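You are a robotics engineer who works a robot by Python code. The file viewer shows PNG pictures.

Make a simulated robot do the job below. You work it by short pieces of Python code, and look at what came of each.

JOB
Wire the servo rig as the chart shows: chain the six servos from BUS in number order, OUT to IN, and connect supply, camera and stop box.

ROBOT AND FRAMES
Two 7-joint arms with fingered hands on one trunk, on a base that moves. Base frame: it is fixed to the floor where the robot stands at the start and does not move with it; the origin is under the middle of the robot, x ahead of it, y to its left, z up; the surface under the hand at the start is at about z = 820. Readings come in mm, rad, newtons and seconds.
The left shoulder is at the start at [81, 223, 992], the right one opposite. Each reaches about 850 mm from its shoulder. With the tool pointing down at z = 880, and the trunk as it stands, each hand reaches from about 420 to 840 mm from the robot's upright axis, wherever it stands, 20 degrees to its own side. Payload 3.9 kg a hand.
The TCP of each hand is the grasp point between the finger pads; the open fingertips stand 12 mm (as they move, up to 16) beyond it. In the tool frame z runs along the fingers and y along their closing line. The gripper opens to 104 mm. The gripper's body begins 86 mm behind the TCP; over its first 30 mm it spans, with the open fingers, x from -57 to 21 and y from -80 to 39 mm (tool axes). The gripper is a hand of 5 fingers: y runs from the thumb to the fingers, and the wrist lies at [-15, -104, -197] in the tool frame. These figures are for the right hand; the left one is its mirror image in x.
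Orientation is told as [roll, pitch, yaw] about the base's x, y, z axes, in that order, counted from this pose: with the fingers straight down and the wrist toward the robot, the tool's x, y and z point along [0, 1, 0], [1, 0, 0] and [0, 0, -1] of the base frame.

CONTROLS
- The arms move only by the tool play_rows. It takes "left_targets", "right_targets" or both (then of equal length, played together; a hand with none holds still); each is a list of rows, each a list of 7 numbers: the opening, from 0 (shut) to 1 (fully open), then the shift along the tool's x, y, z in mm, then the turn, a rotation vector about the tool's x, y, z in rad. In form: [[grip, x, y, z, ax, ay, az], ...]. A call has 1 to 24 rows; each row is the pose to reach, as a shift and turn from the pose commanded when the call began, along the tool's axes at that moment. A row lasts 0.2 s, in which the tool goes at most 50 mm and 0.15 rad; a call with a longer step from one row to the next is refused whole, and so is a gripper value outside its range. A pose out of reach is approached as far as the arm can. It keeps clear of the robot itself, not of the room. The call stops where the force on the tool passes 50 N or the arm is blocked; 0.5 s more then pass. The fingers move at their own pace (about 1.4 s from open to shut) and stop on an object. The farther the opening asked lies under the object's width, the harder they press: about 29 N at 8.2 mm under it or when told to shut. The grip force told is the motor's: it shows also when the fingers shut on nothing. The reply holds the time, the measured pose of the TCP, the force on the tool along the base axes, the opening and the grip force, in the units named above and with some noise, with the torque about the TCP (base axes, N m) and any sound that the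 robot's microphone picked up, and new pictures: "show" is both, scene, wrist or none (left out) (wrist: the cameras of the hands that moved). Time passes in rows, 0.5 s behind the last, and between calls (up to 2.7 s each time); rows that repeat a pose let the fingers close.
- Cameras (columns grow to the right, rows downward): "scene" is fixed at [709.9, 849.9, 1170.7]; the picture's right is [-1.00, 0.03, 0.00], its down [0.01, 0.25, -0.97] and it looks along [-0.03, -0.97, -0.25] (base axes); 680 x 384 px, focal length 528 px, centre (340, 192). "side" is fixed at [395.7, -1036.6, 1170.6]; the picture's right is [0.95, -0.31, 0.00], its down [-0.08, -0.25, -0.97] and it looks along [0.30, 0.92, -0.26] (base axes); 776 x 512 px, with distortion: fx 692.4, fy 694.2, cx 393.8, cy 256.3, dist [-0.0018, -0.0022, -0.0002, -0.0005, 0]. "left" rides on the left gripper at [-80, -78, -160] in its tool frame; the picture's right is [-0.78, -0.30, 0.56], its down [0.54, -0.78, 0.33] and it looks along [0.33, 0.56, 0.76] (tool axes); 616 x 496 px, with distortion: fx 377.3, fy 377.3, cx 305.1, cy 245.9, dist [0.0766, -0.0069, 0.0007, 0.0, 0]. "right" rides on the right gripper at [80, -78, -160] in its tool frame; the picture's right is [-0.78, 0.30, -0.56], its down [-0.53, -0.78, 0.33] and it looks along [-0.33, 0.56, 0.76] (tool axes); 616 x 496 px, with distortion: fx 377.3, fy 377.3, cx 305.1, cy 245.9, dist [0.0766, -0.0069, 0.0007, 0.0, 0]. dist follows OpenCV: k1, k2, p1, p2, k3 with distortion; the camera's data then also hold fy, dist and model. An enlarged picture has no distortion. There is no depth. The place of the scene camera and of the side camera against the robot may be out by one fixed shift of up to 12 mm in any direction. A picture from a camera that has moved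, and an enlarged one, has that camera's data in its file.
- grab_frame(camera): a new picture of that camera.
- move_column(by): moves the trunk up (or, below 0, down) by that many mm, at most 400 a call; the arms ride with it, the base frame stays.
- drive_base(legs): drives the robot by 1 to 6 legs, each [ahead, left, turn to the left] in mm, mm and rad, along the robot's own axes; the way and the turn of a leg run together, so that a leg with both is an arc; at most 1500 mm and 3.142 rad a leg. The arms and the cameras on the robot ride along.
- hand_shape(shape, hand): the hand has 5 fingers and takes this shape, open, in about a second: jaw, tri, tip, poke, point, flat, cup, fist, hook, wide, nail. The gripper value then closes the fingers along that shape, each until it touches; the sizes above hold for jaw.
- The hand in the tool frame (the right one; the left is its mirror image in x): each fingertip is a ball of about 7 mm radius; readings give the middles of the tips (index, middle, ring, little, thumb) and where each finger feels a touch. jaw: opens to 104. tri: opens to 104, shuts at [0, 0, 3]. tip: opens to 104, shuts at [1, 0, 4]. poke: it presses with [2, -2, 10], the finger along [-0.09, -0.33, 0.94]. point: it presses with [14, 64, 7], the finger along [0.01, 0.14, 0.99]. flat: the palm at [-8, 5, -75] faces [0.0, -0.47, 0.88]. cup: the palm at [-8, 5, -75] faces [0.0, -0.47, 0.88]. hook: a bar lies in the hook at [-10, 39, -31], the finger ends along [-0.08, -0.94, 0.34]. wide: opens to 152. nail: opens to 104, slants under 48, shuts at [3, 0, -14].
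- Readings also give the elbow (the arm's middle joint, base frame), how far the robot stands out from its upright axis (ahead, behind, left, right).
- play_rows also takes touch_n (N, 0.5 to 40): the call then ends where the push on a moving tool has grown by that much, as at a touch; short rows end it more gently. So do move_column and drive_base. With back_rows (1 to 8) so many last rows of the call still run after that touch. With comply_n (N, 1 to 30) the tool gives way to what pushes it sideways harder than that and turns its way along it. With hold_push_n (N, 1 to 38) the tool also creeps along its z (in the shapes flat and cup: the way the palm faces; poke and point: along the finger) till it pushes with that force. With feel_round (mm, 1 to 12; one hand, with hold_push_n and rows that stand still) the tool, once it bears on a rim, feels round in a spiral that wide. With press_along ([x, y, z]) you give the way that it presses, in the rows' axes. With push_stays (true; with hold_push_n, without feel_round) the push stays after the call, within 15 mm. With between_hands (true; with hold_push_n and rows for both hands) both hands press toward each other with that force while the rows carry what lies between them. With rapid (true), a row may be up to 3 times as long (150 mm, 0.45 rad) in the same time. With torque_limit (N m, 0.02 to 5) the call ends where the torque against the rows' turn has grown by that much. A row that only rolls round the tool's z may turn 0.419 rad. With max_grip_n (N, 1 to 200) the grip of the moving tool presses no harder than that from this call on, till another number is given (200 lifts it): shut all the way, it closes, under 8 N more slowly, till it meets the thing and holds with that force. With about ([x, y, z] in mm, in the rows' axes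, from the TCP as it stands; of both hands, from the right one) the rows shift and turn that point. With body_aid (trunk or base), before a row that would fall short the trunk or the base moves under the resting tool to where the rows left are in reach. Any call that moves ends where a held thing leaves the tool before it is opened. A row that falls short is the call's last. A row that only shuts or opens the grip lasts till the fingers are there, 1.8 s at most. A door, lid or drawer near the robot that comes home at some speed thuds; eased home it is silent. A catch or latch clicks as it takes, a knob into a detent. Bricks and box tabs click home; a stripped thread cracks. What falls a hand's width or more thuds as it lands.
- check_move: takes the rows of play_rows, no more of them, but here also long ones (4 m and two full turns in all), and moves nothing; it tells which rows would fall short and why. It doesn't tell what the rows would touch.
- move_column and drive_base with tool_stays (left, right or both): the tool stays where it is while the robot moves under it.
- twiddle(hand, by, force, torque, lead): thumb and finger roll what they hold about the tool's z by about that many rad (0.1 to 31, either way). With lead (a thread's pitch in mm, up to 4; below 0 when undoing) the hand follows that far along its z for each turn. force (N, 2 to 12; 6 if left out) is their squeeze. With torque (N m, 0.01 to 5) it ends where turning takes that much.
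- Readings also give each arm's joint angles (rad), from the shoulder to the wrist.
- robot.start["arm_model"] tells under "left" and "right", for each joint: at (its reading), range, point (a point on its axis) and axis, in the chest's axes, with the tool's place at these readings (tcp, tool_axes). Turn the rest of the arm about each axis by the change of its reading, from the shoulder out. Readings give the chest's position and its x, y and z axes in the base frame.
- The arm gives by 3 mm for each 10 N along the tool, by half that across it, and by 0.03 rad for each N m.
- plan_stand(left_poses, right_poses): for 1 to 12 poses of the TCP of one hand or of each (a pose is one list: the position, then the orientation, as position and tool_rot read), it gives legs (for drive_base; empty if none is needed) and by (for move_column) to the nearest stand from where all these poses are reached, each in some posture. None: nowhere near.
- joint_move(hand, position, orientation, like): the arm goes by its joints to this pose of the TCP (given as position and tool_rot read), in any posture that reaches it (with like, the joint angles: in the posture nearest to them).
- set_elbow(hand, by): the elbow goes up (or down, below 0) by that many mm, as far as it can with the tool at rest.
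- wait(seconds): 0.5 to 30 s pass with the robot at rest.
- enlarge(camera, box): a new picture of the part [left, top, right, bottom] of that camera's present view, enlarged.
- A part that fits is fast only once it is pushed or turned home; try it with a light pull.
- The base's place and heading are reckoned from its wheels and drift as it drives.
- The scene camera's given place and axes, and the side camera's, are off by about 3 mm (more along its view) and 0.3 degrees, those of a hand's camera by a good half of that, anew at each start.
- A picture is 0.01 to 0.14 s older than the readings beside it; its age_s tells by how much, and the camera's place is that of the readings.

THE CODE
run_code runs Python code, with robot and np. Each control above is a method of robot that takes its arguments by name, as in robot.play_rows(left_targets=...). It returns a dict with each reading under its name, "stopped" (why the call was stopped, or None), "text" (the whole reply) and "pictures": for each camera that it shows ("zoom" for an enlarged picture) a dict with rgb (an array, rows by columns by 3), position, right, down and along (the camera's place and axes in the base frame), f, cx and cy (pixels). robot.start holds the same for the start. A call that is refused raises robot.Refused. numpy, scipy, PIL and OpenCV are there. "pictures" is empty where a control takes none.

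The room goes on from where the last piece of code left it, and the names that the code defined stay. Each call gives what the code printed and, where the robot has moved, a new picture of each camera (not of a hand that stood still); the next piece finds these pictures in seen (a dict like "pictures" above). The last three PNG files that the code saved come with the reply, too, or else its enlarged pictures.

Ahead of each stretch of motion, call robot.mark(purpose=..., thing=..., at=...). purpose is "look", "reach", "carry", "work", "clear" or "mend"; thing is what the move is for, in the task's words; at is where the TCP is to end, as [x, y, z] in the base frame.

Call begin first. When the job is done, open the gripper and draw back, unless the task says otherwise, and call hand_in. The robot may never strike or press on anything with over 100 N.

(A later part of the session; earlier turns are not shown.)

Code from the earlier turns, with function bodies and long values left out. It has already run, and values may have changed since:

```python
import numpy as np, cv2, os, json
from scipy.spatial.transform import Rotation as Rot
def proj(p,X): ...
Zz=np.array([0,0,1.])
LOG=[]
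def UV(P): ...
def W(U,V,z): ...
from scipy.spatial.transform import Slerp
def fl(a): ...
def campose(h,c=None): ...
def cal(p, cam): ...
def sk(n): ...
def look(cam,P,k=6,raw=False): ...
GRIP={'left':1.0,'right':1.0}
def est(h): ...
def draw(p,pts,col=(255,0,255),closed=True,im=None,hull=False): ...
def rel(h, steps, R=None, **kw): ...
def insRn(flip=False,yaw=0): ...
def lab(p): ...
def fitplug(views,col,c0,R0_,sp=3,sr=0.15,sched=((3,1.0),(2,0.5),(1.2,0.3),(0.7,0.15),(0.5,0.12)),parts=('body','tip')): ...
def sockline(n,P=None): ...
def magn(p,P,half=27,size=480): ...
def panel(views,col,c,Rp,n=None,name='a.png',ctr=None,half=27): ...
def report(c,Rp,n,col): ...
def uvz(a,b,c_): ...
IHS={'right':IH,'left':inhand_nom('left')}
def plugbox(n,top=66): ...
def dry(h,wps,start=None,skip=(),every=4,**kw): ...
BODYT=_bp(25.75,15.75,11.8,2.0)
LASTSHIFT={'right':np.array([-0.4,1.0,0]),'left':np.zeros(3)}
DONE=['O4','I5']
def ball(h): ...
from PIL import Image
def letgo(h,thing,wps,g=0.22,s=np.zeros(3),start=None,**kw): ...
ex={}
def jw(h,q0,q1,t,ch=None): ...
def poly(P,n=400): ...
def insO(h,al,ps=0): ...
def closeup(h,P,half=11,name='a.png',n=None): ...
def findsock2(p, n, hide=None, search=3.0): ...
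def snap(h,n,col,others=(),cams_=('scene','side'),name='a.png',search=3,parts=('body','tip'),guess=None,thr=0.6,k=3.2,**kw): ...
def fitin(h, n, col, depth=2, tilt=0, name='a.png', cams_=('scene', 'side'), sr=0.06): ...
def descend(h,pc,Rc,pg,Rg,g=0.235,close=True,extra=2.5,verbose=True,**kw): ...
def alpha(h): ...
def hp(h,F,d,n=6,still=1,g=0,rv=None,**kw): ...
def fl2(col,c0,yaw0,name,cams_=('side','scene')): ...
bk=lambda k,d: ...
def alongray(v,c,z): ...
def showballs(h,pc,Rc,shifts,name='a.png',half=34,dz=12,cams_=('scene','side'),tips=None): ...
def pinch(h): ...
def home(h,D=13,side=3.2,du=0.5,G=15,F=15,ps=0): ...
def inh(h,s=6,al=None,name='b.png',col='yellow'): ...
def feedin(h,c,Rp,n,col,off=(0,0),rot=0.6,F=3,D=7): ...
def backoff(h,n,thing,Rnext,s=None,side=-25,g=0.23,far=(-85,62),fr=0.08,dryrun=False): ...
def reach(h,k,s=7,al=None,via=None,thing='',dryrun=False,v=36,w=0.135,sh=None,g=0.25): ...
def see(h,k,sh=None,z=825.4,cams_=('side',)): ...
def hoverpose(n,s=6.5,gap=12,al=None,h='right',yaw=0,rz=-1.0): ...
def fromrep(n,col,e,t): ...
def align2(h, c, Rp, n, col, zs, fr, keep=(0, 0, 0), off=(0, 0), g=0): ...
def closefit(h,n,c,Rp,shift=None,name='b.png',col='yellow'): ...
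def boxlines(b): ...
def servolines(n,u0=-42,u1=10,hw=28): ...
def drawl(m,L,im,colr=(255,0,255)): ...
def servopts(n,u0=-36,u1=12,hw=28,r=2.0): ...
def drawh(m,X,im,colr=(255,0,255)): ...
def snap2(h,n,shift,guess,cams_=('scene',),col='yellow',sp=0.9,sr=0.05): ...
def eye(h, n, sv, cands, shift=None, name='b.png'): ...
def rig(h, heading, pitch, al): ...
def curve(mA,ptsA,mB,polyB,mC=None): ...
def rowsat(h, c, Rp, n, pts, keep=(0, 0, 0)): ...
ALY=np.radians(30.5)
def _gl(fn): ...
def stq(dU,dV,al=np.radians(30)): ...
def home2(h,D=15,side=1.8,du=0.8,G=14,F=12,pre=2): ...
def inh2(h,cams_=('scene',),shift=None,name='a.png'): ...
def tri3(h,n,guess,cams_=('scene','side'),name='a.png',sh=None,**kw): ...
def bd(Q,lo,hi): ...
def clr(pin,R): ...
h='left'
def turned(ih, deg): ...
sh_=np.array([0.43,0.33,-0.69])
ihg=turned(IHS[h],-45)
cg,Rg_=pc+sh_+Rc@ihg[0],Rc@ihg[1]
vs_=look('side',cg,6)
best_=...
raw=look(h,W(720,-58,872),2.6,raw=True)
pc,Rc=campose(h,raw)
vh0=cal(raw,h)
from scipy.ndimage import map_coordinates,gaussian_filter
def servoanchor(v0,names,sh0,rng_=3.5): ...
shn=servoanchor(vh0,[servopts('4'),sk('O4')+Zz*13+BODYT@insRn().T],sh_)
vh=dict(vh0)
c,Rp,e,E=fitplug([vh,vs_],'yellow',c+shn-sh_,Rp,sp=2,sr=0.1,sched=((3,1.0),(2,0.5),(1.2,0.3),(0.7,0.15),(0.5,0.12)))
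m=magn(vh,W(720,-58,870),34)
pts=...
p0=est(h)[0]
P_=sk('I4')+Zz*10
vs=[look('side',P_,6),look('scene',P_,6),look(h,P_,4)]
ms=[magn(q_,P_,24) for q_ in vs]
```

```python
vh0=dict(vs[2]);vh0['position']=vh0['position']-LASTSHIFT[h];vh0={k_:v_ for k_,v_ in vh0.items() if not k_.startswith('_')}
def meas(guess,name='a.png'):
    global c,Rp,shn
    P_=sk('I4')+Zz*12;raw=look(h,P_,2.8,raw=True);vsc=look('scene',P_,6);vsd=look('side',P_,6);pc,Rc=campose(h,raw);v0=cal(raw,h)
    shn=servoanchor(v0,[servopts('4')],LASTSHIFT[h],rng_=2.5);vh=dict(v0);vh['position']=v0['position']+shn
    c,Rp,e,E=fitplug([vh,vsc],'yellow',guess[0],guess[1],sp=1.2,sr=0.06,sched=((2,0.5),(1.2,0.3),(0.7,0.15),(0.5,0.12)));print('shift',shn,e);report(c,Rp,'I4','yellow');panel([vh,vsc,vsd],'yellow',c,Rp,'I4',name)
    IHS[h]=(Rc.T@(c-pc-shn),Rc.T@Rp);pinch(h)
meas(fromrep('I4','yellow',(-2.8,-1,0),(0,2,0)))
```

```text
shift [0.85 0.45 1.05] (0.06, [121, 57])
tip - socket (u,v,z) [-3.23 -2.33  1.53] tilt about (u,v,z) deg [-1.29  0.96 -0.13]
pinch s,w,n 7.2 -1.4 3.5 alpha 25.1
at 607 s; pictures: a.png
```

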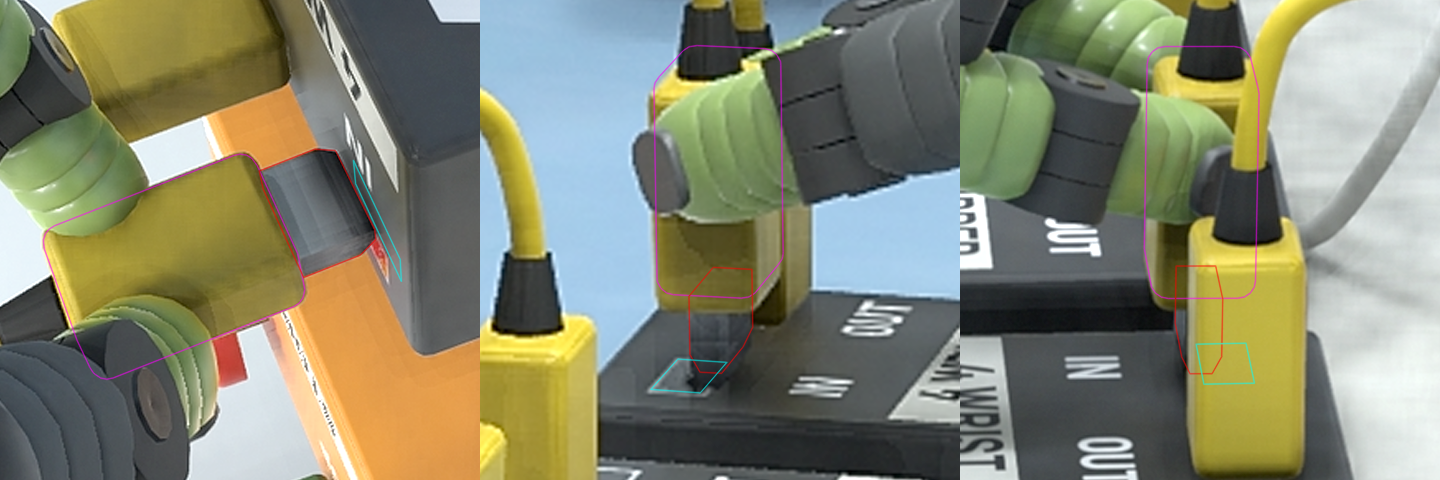

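```python
def meas2(guess,sh0,name='a.png',auto=True):
    global c,Rp,shn
    P_=sk('I4')+Zz*12;raw=look(h,P_,3.2,raw=True);vsc=look('scene',P_,6);vsd=look('side',P_,6);pc,Rc=campose(h,raw);v0=cal(raw,h)
    shn=servoanchor(v0,[servopts('4'),sk('O4')+Zz*13+BODYT@insRn().T],np.array(sh0,float),rng_=1.0) if auto else np.array(sh0,float)
    vh=dict(v0);vh['position']=v0['position']+shn
    c,Rp,e,E=fitplug([vh,vsc],'yellow',guess[0],guess[1],sp=1.2,sr=0.06,sched=((1.5,0.5),(1.2,0.3),(0.7,0.15),(0.5,0.12)));print('shift',shn,e);report(c,Rp,'I4','yellow');panel([vh,vsc,vsd],'yellow',c,Rp,'I4',name)
    IHS[h]=(Rc.T@(c-pc-shn),Rc.T@Rp);pinch(h)
    m=magn(vh,sk('I4')+Zz*3,24);Image.fromarray(cv2.resize(draw(m,sockline('I4'),(0,255,255),im=drawh(m,sk('O4')+Zz*13+BODYT@insRn().T,drawh(m,servopts('4'),m['rgb'].copy()))),None,fx=1.6,fy=1.6)).save('b.png')
meas2(fromrep('I4','yellow',(-2.6,-2.5,0),(-1.3,1,0)),(0.85,0.45,-0.4))
```

```text
shift [ 1.52  1.19 -0.15] (0.08, [122, 66])
tip - socket (u,v,z) [-3.57 -1.06  0.4 ] tilt about (u,v,z) deg [-0.99  1.59  0.38]
pinch s,w,n 7.1 -1.2 3.0 alpha 24.5
at 607 s; pictures: a.png, b.png
```

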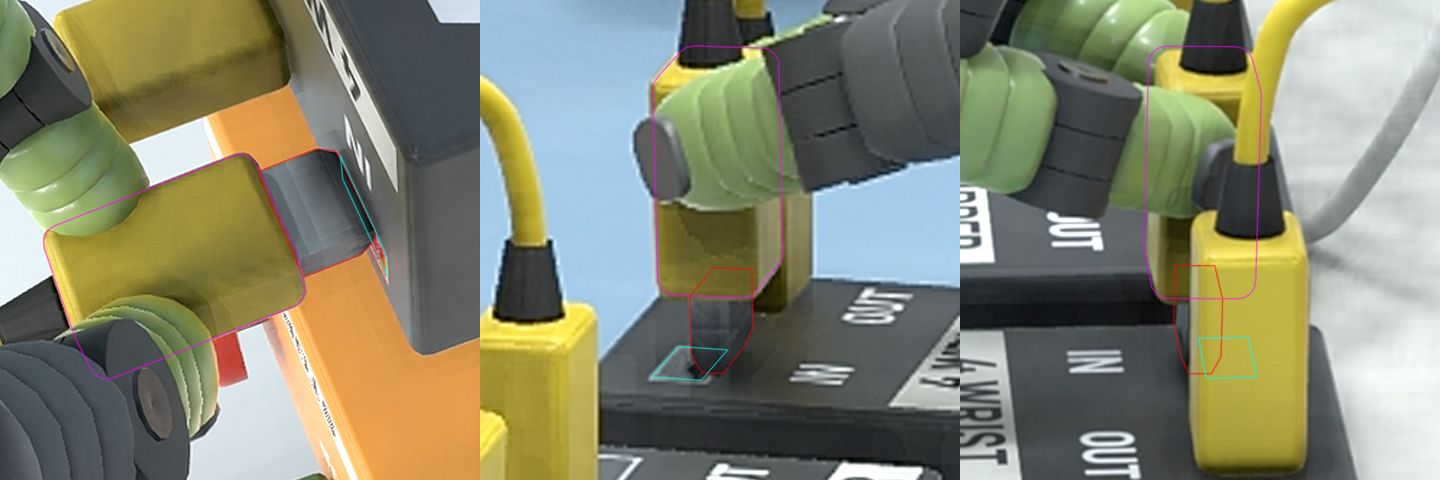

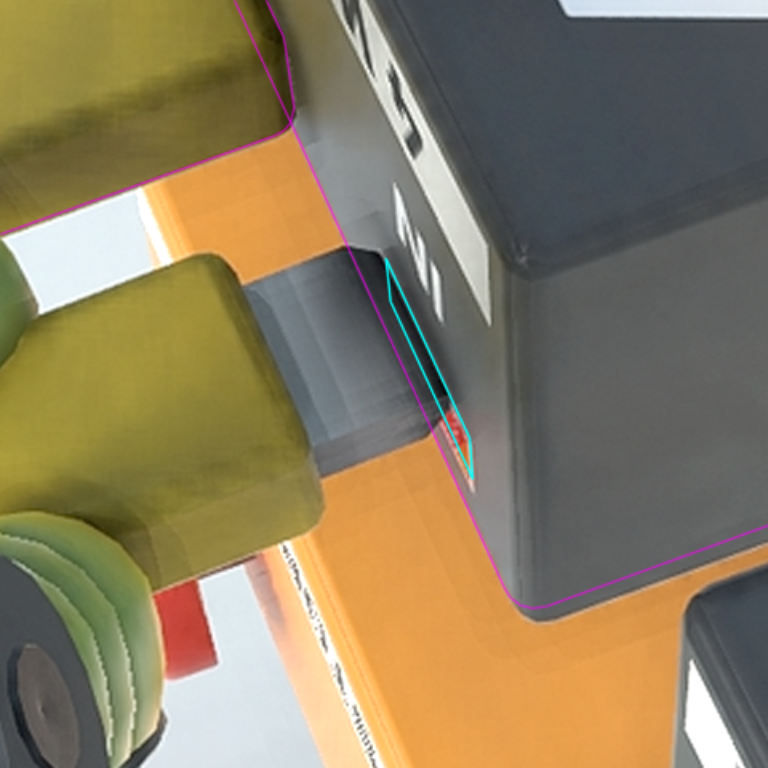

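```python
robot.mark(purpose='mend',thing='yellow plug at servo 4 IN: centre the tip and feed it in',at=fl(est(h)[0]+uvz(3.8,1.3,-3)))
pts=[(-3.0,-0.8,1.3,0.2),(-1.0,-0.2,1.5,0.5),(0.4,0.2,1.1,0.6),(0.4,0.2,-0.2,0.6),(0.4,0.2,-1.5,0.6),(0.4,0.3,-2.8,0.6),(0.5,0.4,-4.1,0.6),(0.5,0.6,-5.4,0.6),(0.5,0.8,-6.7,0.6)]
p0=est(h)[0];r=rel(h,rowsat(h,c,Rp,'I4',pts,keep=(-1,0,0.4)),touch_n=3)
print(UV(est(h)[0])-UV(p0))
meas2(fromrep('I4','yellow',(0,0,0.4+(est(h)[0]-p0)[2]),(-1,1,0)),shn)
```

```text
STOPPED: stopped in row 9 (left hand): the force on the tool changed by as much as was asked; the commanded pose now lies on the row's line, as far along as the tool got
t 609.3 pos [673.3, -242.3, 895.6] rot [1.135, -0.003, -1.893] F [0.0, 0.0, 0.9] T [-0.01, 0.02, 0.01] w 10.1 gf 10.1
  q [1.552, -0.182, -1.607, 1.339, 0.41, -0.579, -0.194] elbow [509.8, 214.7, 1008.4] tips [-1.5, 12.0, 3.7] [-0.9, -11.9, 3.1]
  > left_touch: [[-0.5, 8.2, 3.8], -, -, -, [0.8, -7.0, 2.6]]
  > left joints allow a turn about the tool's z of: [0.524, -0.698]
  > stopped in row 9 (left hand): the force on the tool changed by as much as was asked; the commanded pose now lies on the row's line, as far along as the tool got
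[ 3.6  3.2 -2. ]
shift [1.11 0.55 0.84] (0.09, [113, 54])
tip - socket (u,v,z) [-0.13 -0.51 -1.32] tilt about (u,v,z) deg [-2.62  3.23  1.18]
pinch s,w,n 7.1 -1.6 3.7 alpha 22.0
at 610 s; pictures: scene, left, side, a.png, b.png
```

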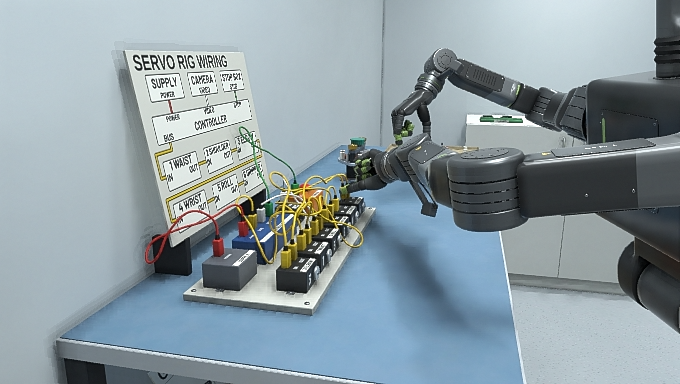

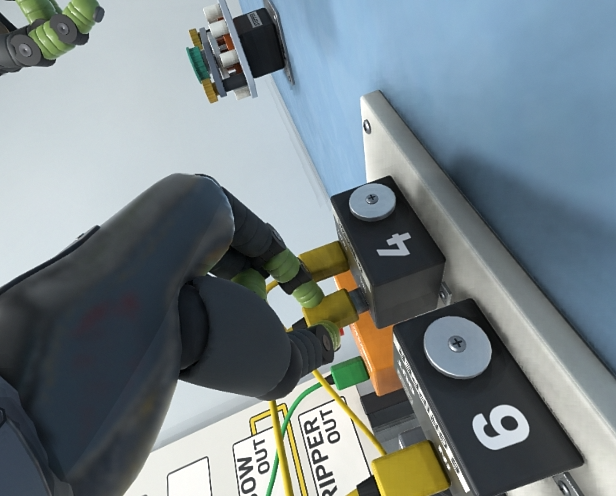

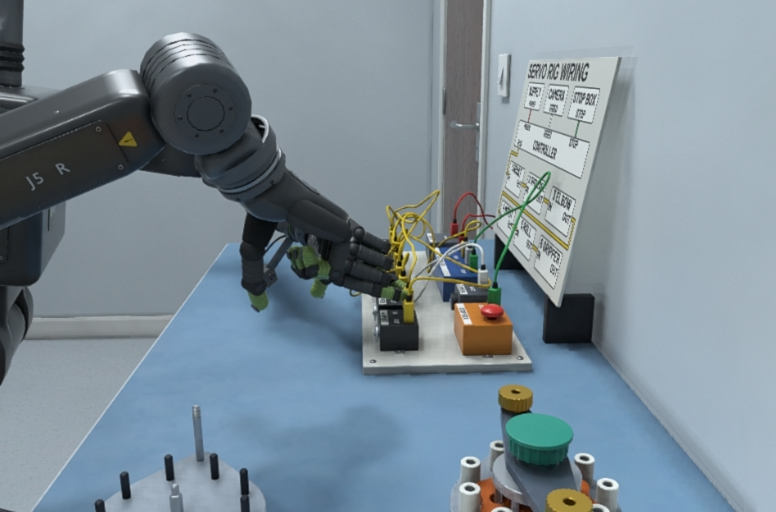

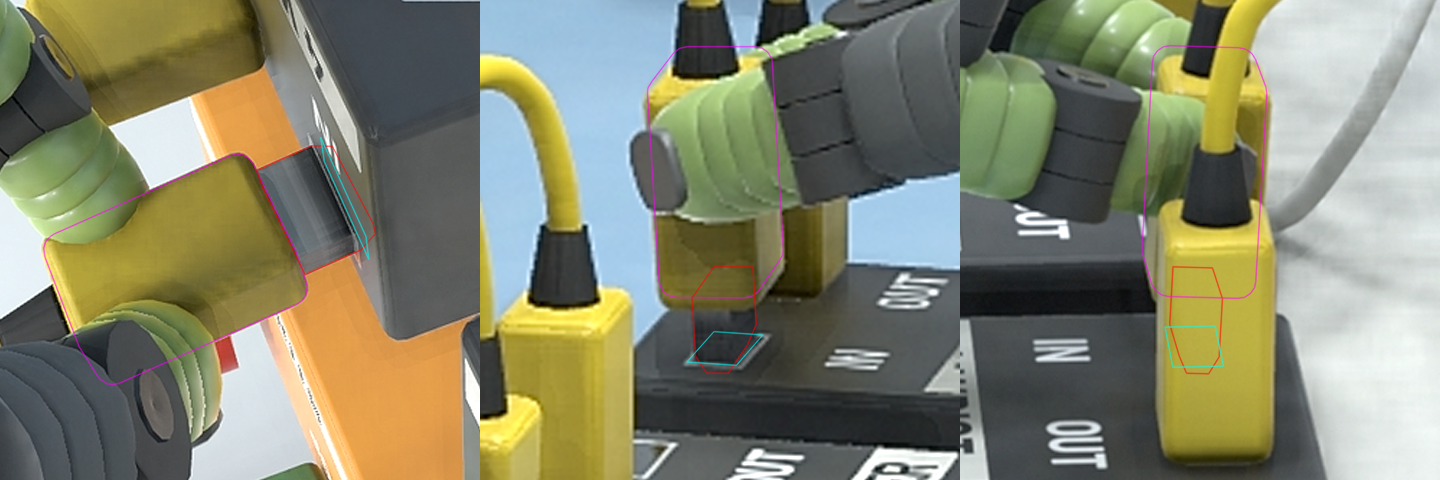

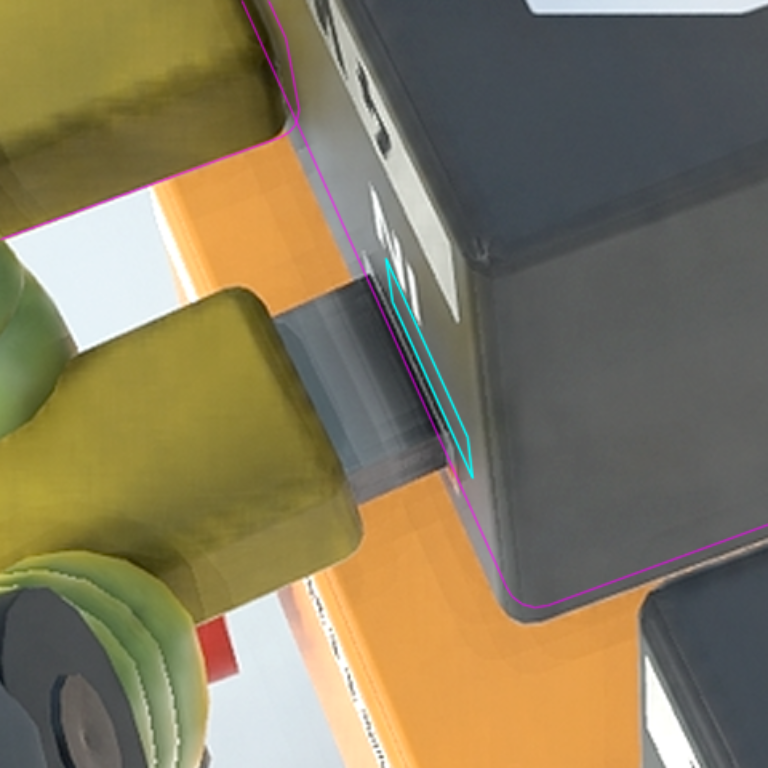

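```python
robot.mark(purpose='work',thing='push the yellow plug home into servo 4 IN',at=fl(est(h)[0]-Zz*7))
r=home2(h,D=15,side=0.9,du=-0.8,G=14,F=12,pre=1)
closeup(h,sk('I4')+Zz*10,22,'a.png','I4')
```

```text
t 612.3 pos [672.0, -243.9, 884.7] rot [1.141, -0.007, -1.894] F [-1.0, -0.4, 9.7] T [-0.08, -0.04, -0.01] w 10.3 gf 14.1
  q [1.517, -0.183, -1.607, 1.332, 0.368, -0.571, -0.188] elbow [507.2, 212.9, 999.1] tips [-1.1, 11.9, 3.2] [1.1, -10.4, 2.1]
  > left_touch: [[-1.0, 8.5, 3.7], -, -, -, [1.3, -6.5, 3.7]]
  > left joints allow a turn about the tool's z of: [0.524, -0.698]
  > heard: snap
moved uvz [ -0.8  -1.9 -10.9] snap
at 612 s; pictures: scene, left, side, a.png
```

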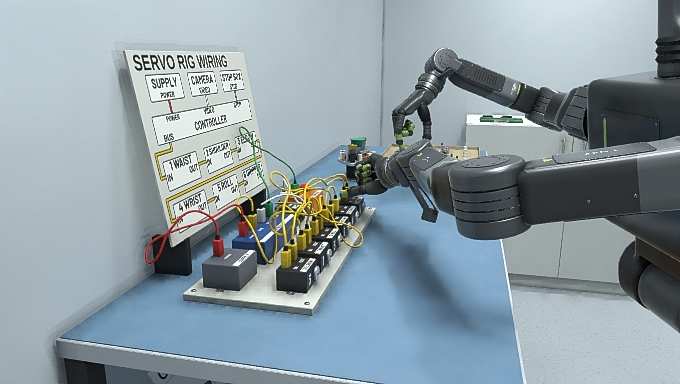

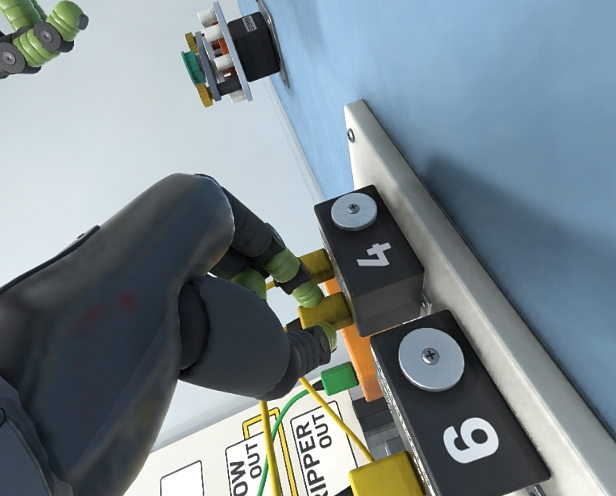

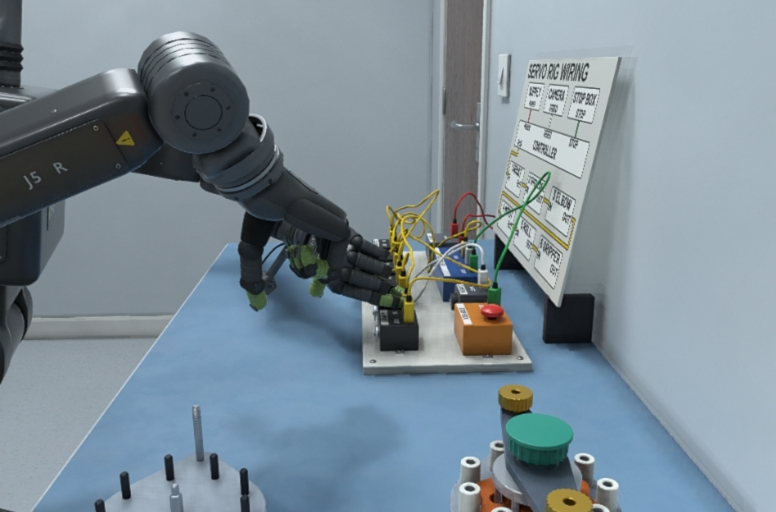

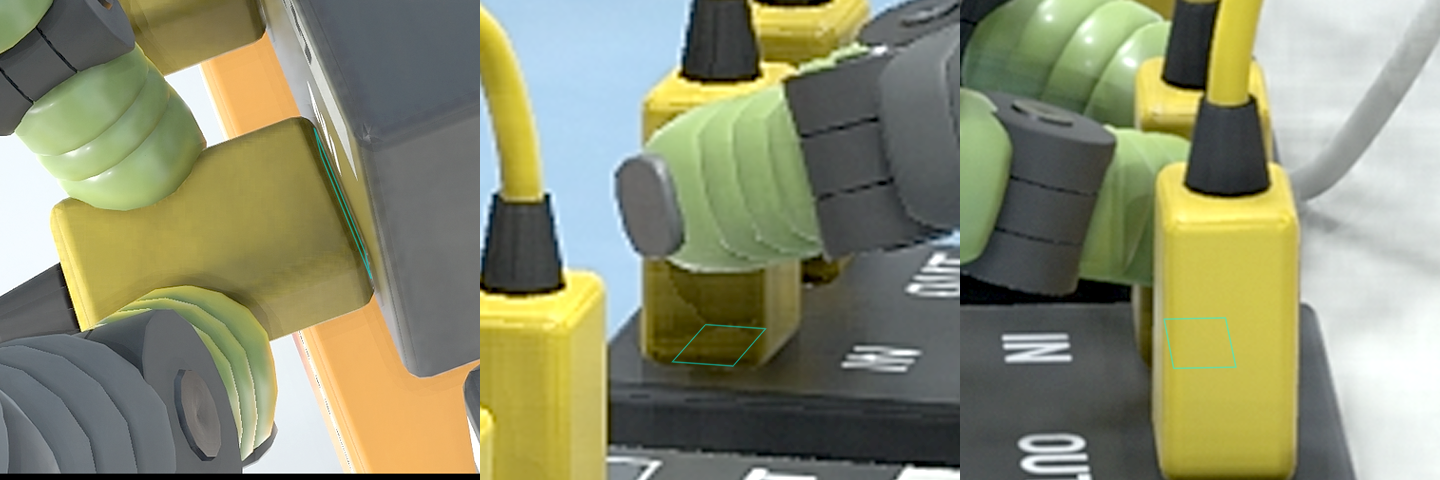

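```python
h='left';p0,R0_=est(h);s_=uvz(-0.8,-0.5,5.6);pk_,Rpk=W(545,330,975),rig(h,232,20,ALY);SL=Slerp([0,1],Rot.from_matrix([R0_,Rpk]))
WP=[(p0+s_+uvz(-15,0,8),R0_,0.205),(p0+s_+uvz(-52,4,32),R0_,0.215),(p0+s_+uvz(-98,55,66),SL(0.15).as_matrix(),0.27),(W(575,170,975),SL(0.62).as_matrix(),0.36),(pk_,Rpk,0.45)]
GRIP[h]=0.195;seq=dry(h,WP,start=(p0+s_,R0_),v=36,w=0.13,every=2);GRIP[h]=0.0
```

```text
17 rows; every row is in reach
0 [ 661. -241.  895.] [ 1.53 -0.17 -1.6   1.37  0.37 -0.61 -0.18] m 0.23 el [ 505.  215. 1004.] err 0.0 0.0
2 [ 618. -219.  925.] [ 1.56 -0.11 -1.55  1.61  0.39 -0.79 -0.13] m 0.29 el [ 511.  236. 1014.] err 0.0 0.0
4 [ 593. -163.  953.] [ 1.6   0.01 -1.45  1.83  0.54 -1.   -0.02] m 0.41 el [ 517.  274. 1027.] err 0.0 0.0
6 [ 593. -104.  962.] [ 1.6   0.14 -1.34  1.94  0.72 -1.11  0.07] m 0.54 el [ 517.  318. 1031.] err 0.0 0.0
8 [596. -46. 969.] [ 1.6   0.28 -1.24  1.99  0.92 -1.18  0.14] m 0.52 el [ 510.  364. 1032.] err 0.0 0.0
10 [600.  15. 973.] [ 1.58  0.43 -1.15  2.01  1.14 -1.23  0.18] m 0.5 el [ 496.  410. 1032.] err 0.0 0.0
12 [604.  78. 975.] [ 1.56  0.58 -1.06  1.98  1.35 -1.28  0.2 ] m 0.53 el [ 474.  456. 1030.] err 0.0 0.0
14 [610. 144. 975.] [ 1.53  0.72 -1.    1.91  1.55 -1.34  0.18] m 0.61 el [ 447.  494. 1028.] err 0.0 0.0
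16 [612. 177. 975.] [ 1.52  0.78 -0.97  1.85  1.64 -1.39  0.17] m 0.62 el [ 433.  510. 1028.] err 0.0 0.0
clear [('plugO4', 1.5, 0, [-1, 17, 6]), ('servo4', 19.6, 0, [-1, -17, 5]), ('servo6', 22.9, 0, [-1, -17, 5]), ('plugI6', 36.0, 0, [0, -28, -16]), ('table', 47.5, 0, [-85, -86, -171]), ('plate', 53.1, 0, [-1, -17, 5])]
at 612 s; pictures: scene, side
```

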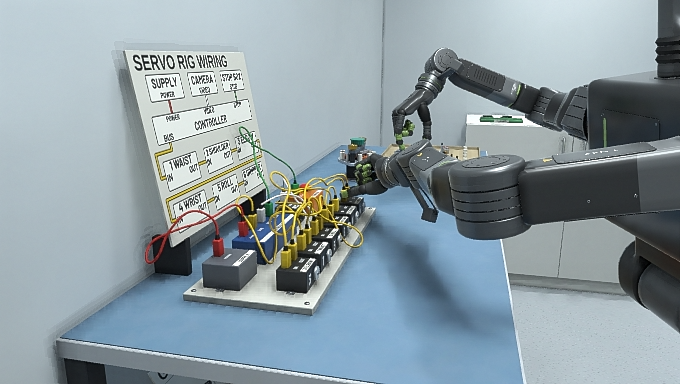

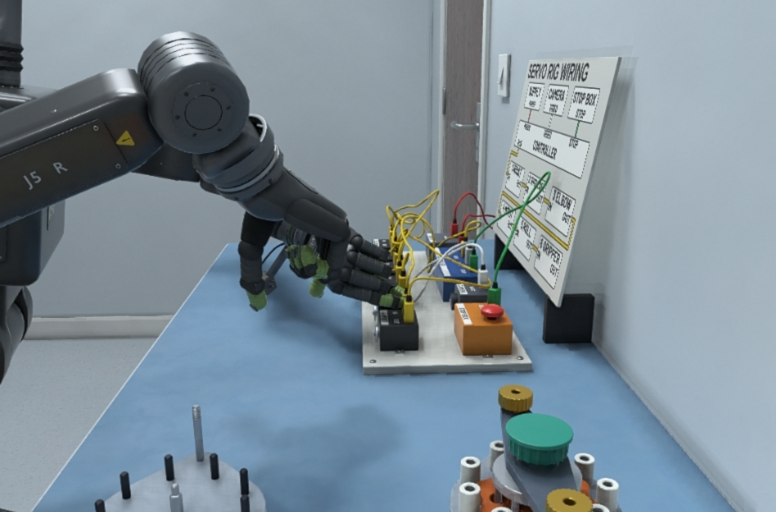

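```python
pk_,Rpk=W(535,285,985),rig(h,218,42,ALY);SL=Slerp([0,1],Rot.from_matrix([R0_,Rpk]))
WP=[(p0+s_+uvz(-15,0,8),R0_,0.205),(p0+s_+uvz(-52,4,32),R0_,0.215),(p0+s_+uvz(-98,55,66),SL(0.18).as_matrix(),0.28),(W(570,150,980),SL(0.66).as_matrix(),0.42),(pk_,Rpk,0.6)]
GRIP[h]=0.195;seq=dry(h,WP,start=(p0+s_,R0_),v=36,w=0.13,every=5)
r=letgo(h,'yellow plug in servo 4 IN',WP,g=0.195,s=s_,start=(p0,R0_),v=36,w=0.13);DONE.append('I4');ex.update(plugbox('I4'))
a_=robot.enlarge(camera='scene',box=[180,150,390,310])['pictures']['zoom']['rgb'];Image.fromarray(a_).save('a.png')
a_=robot.enlarge(camera='side',box=[340,160,560,370])['pictures']['zoom']['rgb'];Image.fromarray(a_).save('b.png')
```

```text
15 rows; every row is in reach
0 [ 661. -241.  895.] [ 1.53 -0.17 -1.6   1.37  0.37 -0.61 -0.18] m 0.23 el [ 505.  215. 1004.] err 0.0 0.0
5 [ 589. -132.  961.] [ 1.63  0.06 -1.41  1.9   0.63 -1.09  0.01] m 0.47 el [ 519.  293. 1038.] err 0.0 0.0
10 [590.  35. 981.] [ 1.65  0.45 -1.17  2.07  1.15 -1.31  0.13] m 0.44 el [ 495.  416. 1052.] err 0.0 0.0
14 [591. 136. 985.] [ 1.63  0.69 -1.06  2.05  1.44 -1.39  0.1 ] m 0.46 el [ 455.  487. 1052.] err 0.0 0.0
clear [('plugO4', 1.5, 0, [-1, 17, 6]), ('servo4', 19.5, 0, [-1, -17, 5]), ('servo6', 22.9, 0, [-1, -17, 5]), ('plugI6', 36.0, 0, [0, -28, -16]), ('table', 47.4, 0, [-85, -86, -171]), ('plate', 53.1, 0, [-1, -17, 5])]
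t 616.2 pos [591.7, 135.9, 982.5] rot [0.201, 0.01, -1.167] F [0.8, -0.4, 0.6] T [-0.02, -0.02, -0.01] w 60.2 gf 0.1
  q [1.635, 0.684, -1.058, 2.058, 1.436, -1.408, 0.115] elbow [459.4, 486.7, 1050.0] tips [0.0, 37.9, 3.5] [0.3, -39.3, 3.5]
  > left joints allow a turn about the tool's z of: [3.142, -3.316]
at 616 s; pictures: scene, left, side, a.png, b.png
```

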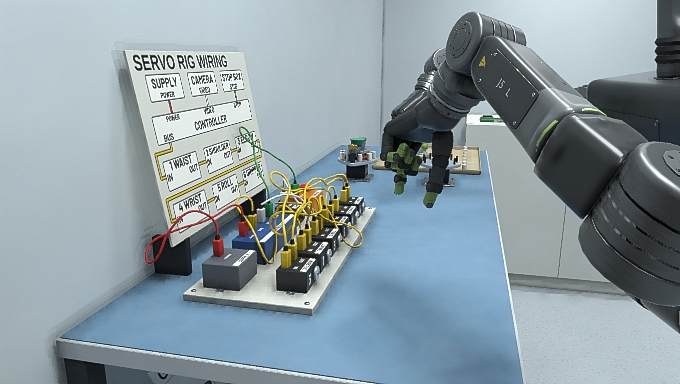

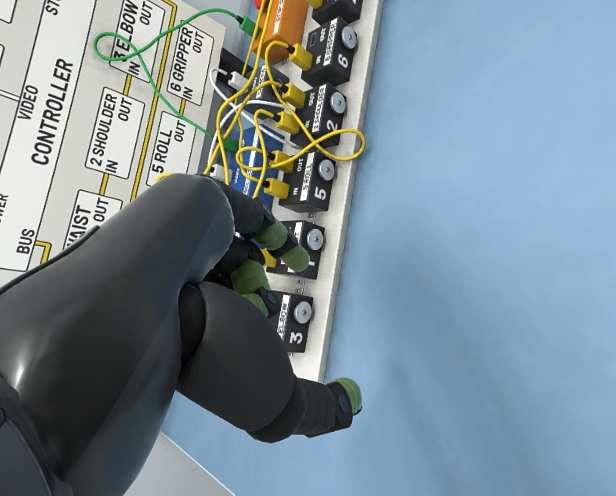

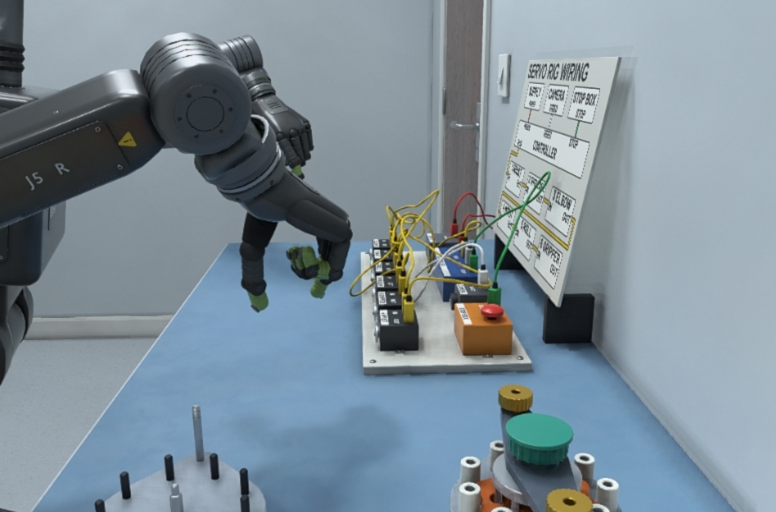

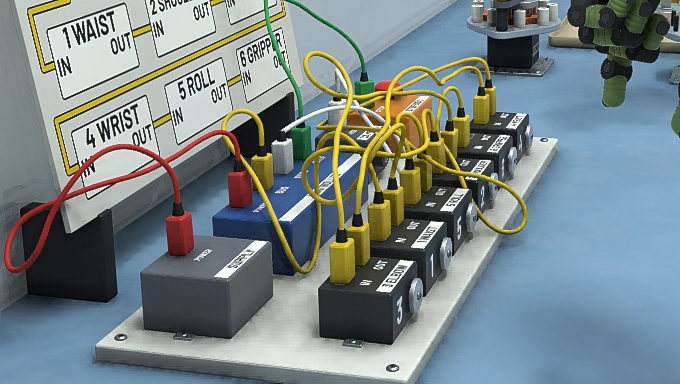

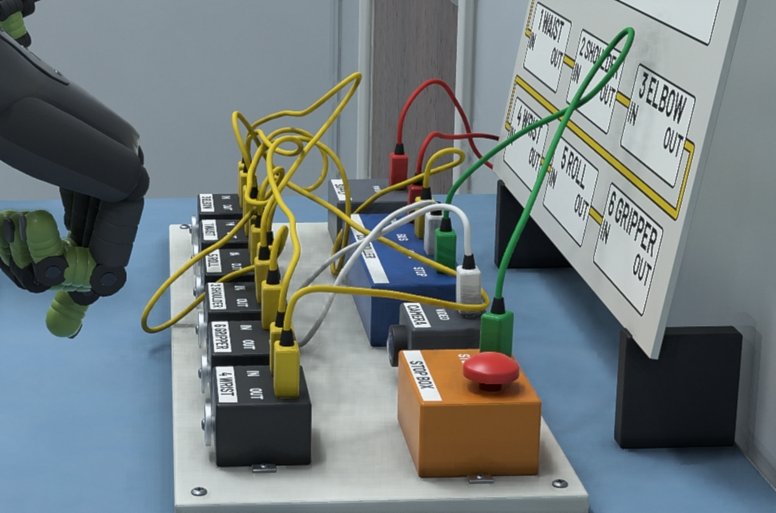

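```python
def tile(n,cm,half=24):
    c_=sk(n)+Zz*13;q_=look(cm,c_,6);m=magn(q_,c_,half);im=m['rgb'].copy()
    im=cv2.addWeighted(drawh(m,c_+BODYT@insRn().T,im.copy(),(255,0,255)),0.8,im,0.2,0);im=cv2.resize(im,(260,260),interpolation=cv2.INTER_AREA)
    cv2.putText(im,n,(5,22),cv2.FONT_HERSHEY_SIMPLEX,0.7,(255,255,255),3);cv2.putText(im,n,(5,22),cv2.FONT_HERSHEY_SIMPLEX,0.7,(0,0,0),1);return im
ALLS=['I3','O3','I1','O1','I5','O5','I2','O2','I6','I4','O4','SUP','POW','BUS','VID','STP','CAM','SBX'];print(sorted(set(DONE))==sorted(ALLS))
for cm,nm in(('scene','a.png'),('side','b.png')):
    T_=[tile(n,cm) for n in ALLS];Image.fromarray(np.vstack([np.hstack(T_[i:i+6]) for i in(0,6,12)])).save(nm)
s0=robot.start['pictures'];n0=robot.grab_frame(camera='scene')['pictures']['scene']['rgb'];n1=robot.grab_frame(camera='side')['pictures']['side']['rgb']
top=np.hstack([s0['scene']['rgb'],n0]);bot=np.hstack([s0['side']['rgb'],n1]);top=cv2.resize(top,(bot.shape[1],int(top.shape[0]*bot.shape[1]/top.shape[1])))
Image.fromarray(np.vstack([top,bot])).save('c.png')
```

```text
True
at 616 s; pictures: a.png, b.png, c.png
```

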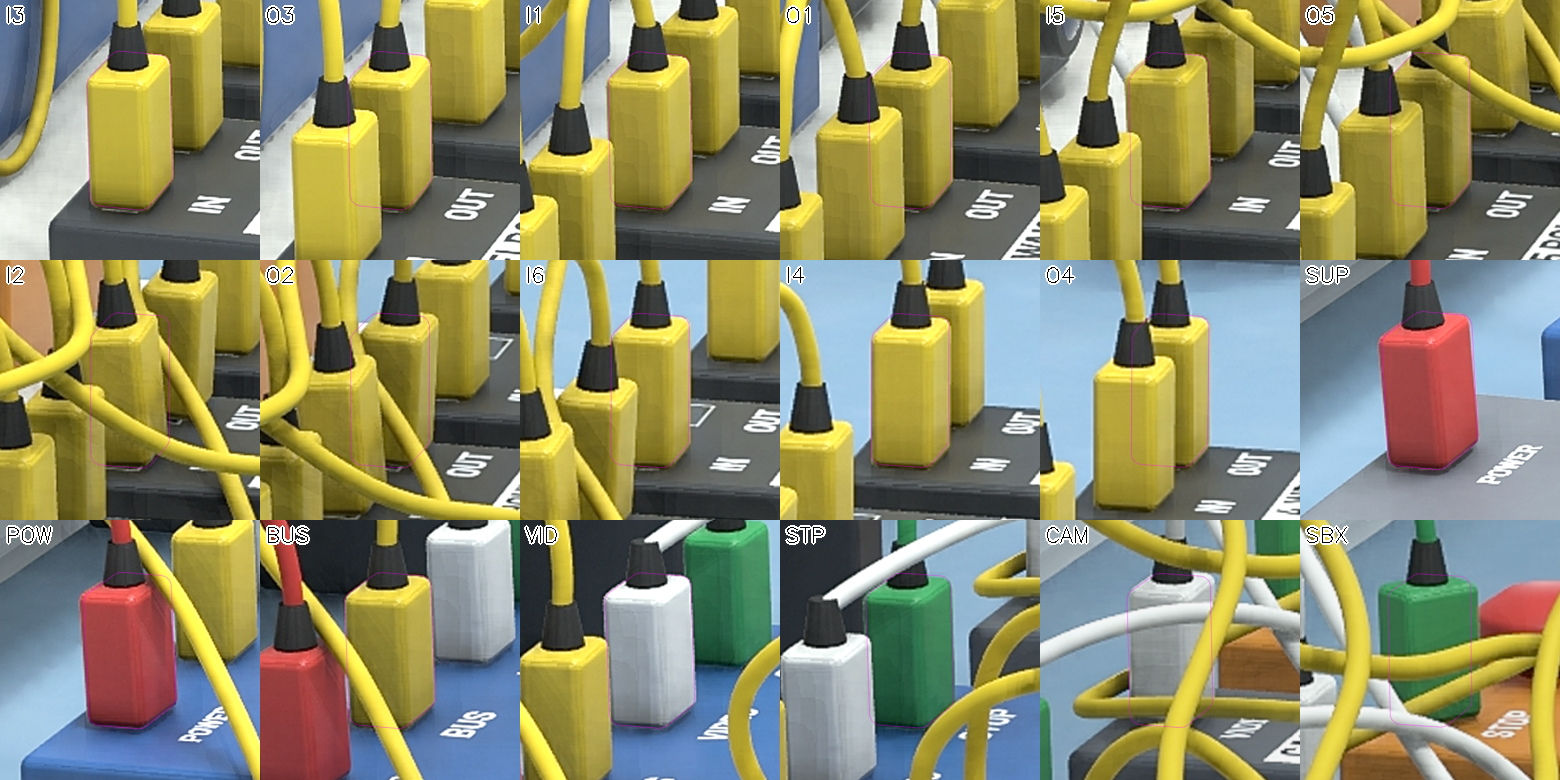

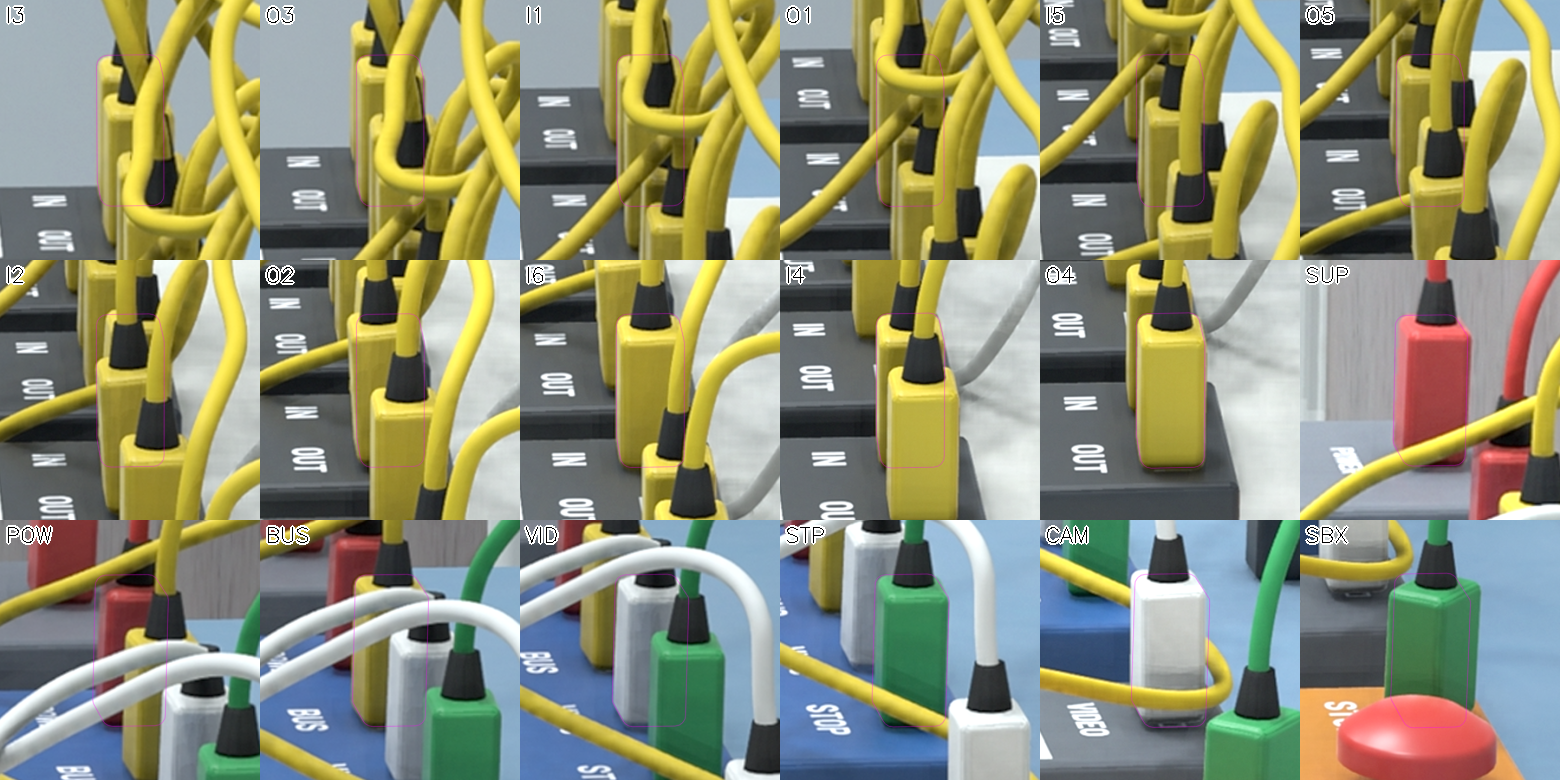

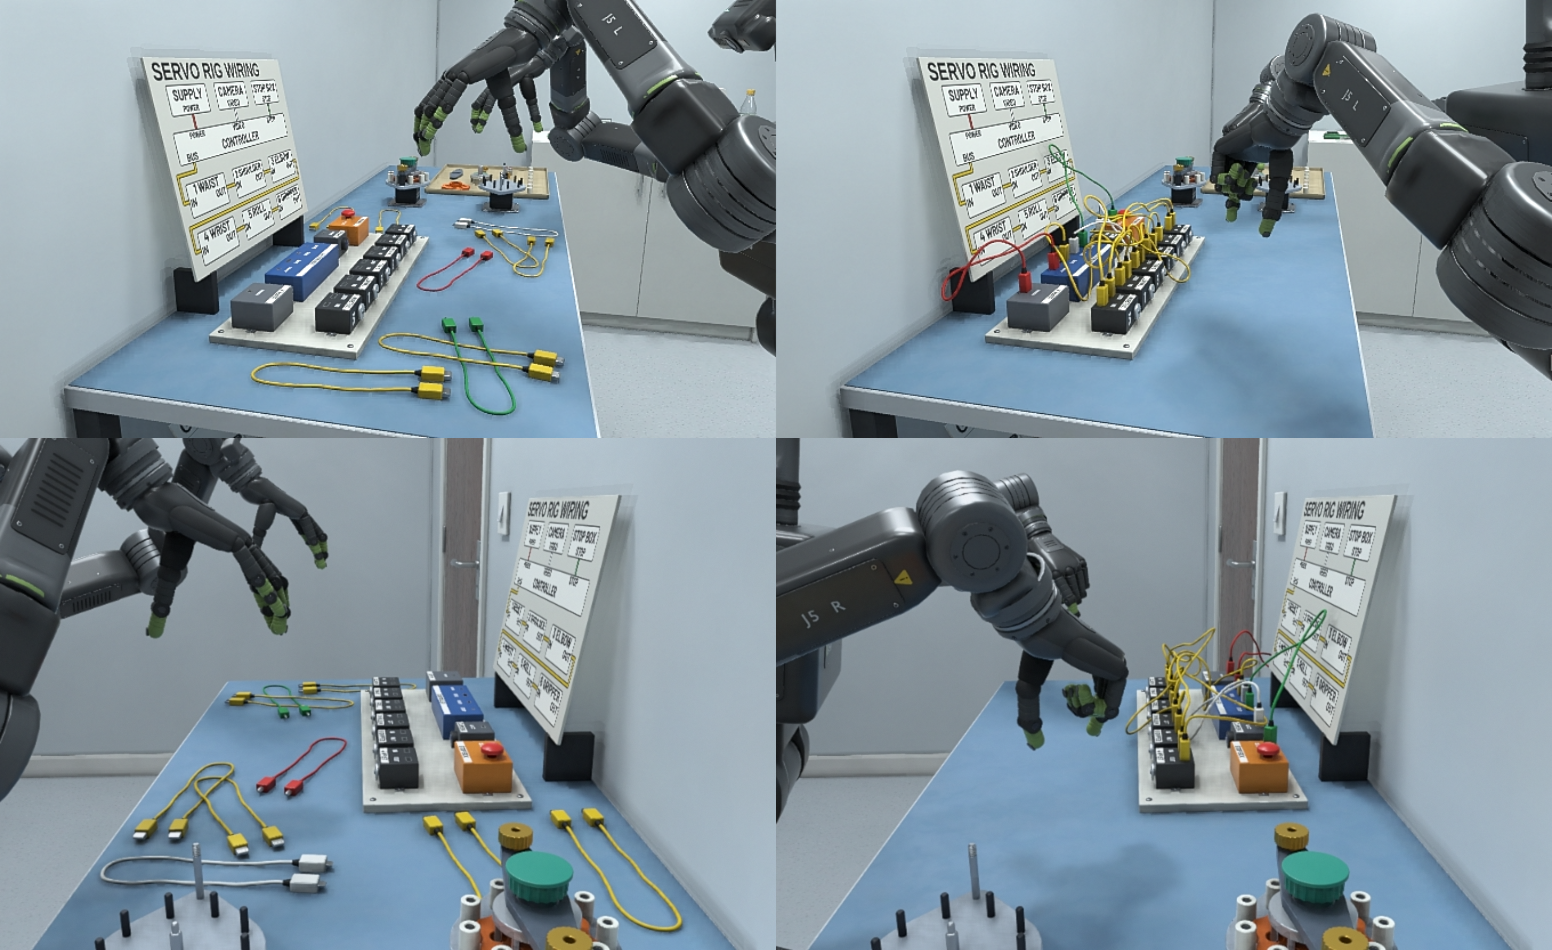

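```python
rows_=[]
for n_,cms in(('I2',('left','scene','side')),('O2',('left','scene','side')),('CAM',('right','left','side'))):
    ims=[]
    for cm in cms:
        c_=sk(n_)+Zz*12;q_=look(cm,c_,6);m=magn(q_,c_,22);im=m['rgb'].astype(float);lo,hi=np.percentile(im,1),np.percentile(im,99);im=(np.clip((im-lo)/(hi-lo),0,1)**0.75*255).astype(np.uint8)
        if cm in('scene','side'): im=cv2.addWeighted(drawh(m,sk(n_)+Zz*13+BODYT@insRn().T,im.copy(),(255,0,255)),0.7,im,0.3,0)
        ims.append(im)
    rows_.append(np.hstack(ims))
for im,nm in zip(rows_,'abc'): Image.fromarray(im).save(nm+'.png')
for i_,l_ in enumerate(LOG):
    if l_.get('heard'): print(i_,round(l_['t'],1),l_['heard'],np.round(UV(np.array(l_['left_position']))),np.round(UV(np.array(l_['right_position']))))
```

```text
13 37.8 snap [ 663.  209. 1125.] [711. -96. 882.]
23 66.8 snap [ 664.  209. 1124.] [711. 165. 885.]
32 95.2 snap [820. 217. 881.] [ 764. -294. 1019.]
37 114.6 snap [822. 310. 889.] [ 764. -294. 1019.]
43 137.0 snap [821.  97. 886.] [ 766. -293. 1018.]
51 163.6 snap [450. 355. 859.] [825. -65. 886.]
56 183.0 snap [821. 177. 891.] [ 585. -216.  958.]
62 201.0 snap [711. 240. 884.] [ 585. -215.  957.]
93 324.9 snap [822.  12. 884.] [ 690. -230. 1059.]
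101 347.2 snap [478. 416. 935.] [822. 133. 885.]
113 377.8 snap [479. 416. 936.] [709.  86. 886.]
121 400.7 snap [478. 415. 936.] [708.  11. 886.]
134 441.2 snap [478. 416. 935.] [713. 133. 884.]
141 462.6 snap [478. 416. 935.] [710. 210. 886.]
155 506.3 snap [478. 415. 936.] [711.  57. 884.]
165 531.9 snap [478. 415. 936.] [712. 314. 884.]
173 554.7 snap [471. 585. 936.] [712. 287. 886.]
182 612.3 snap [712. -60. 885.] [ 592. -262.  962.]
at 616 s; pictures: a.png, b.png, c.png
```

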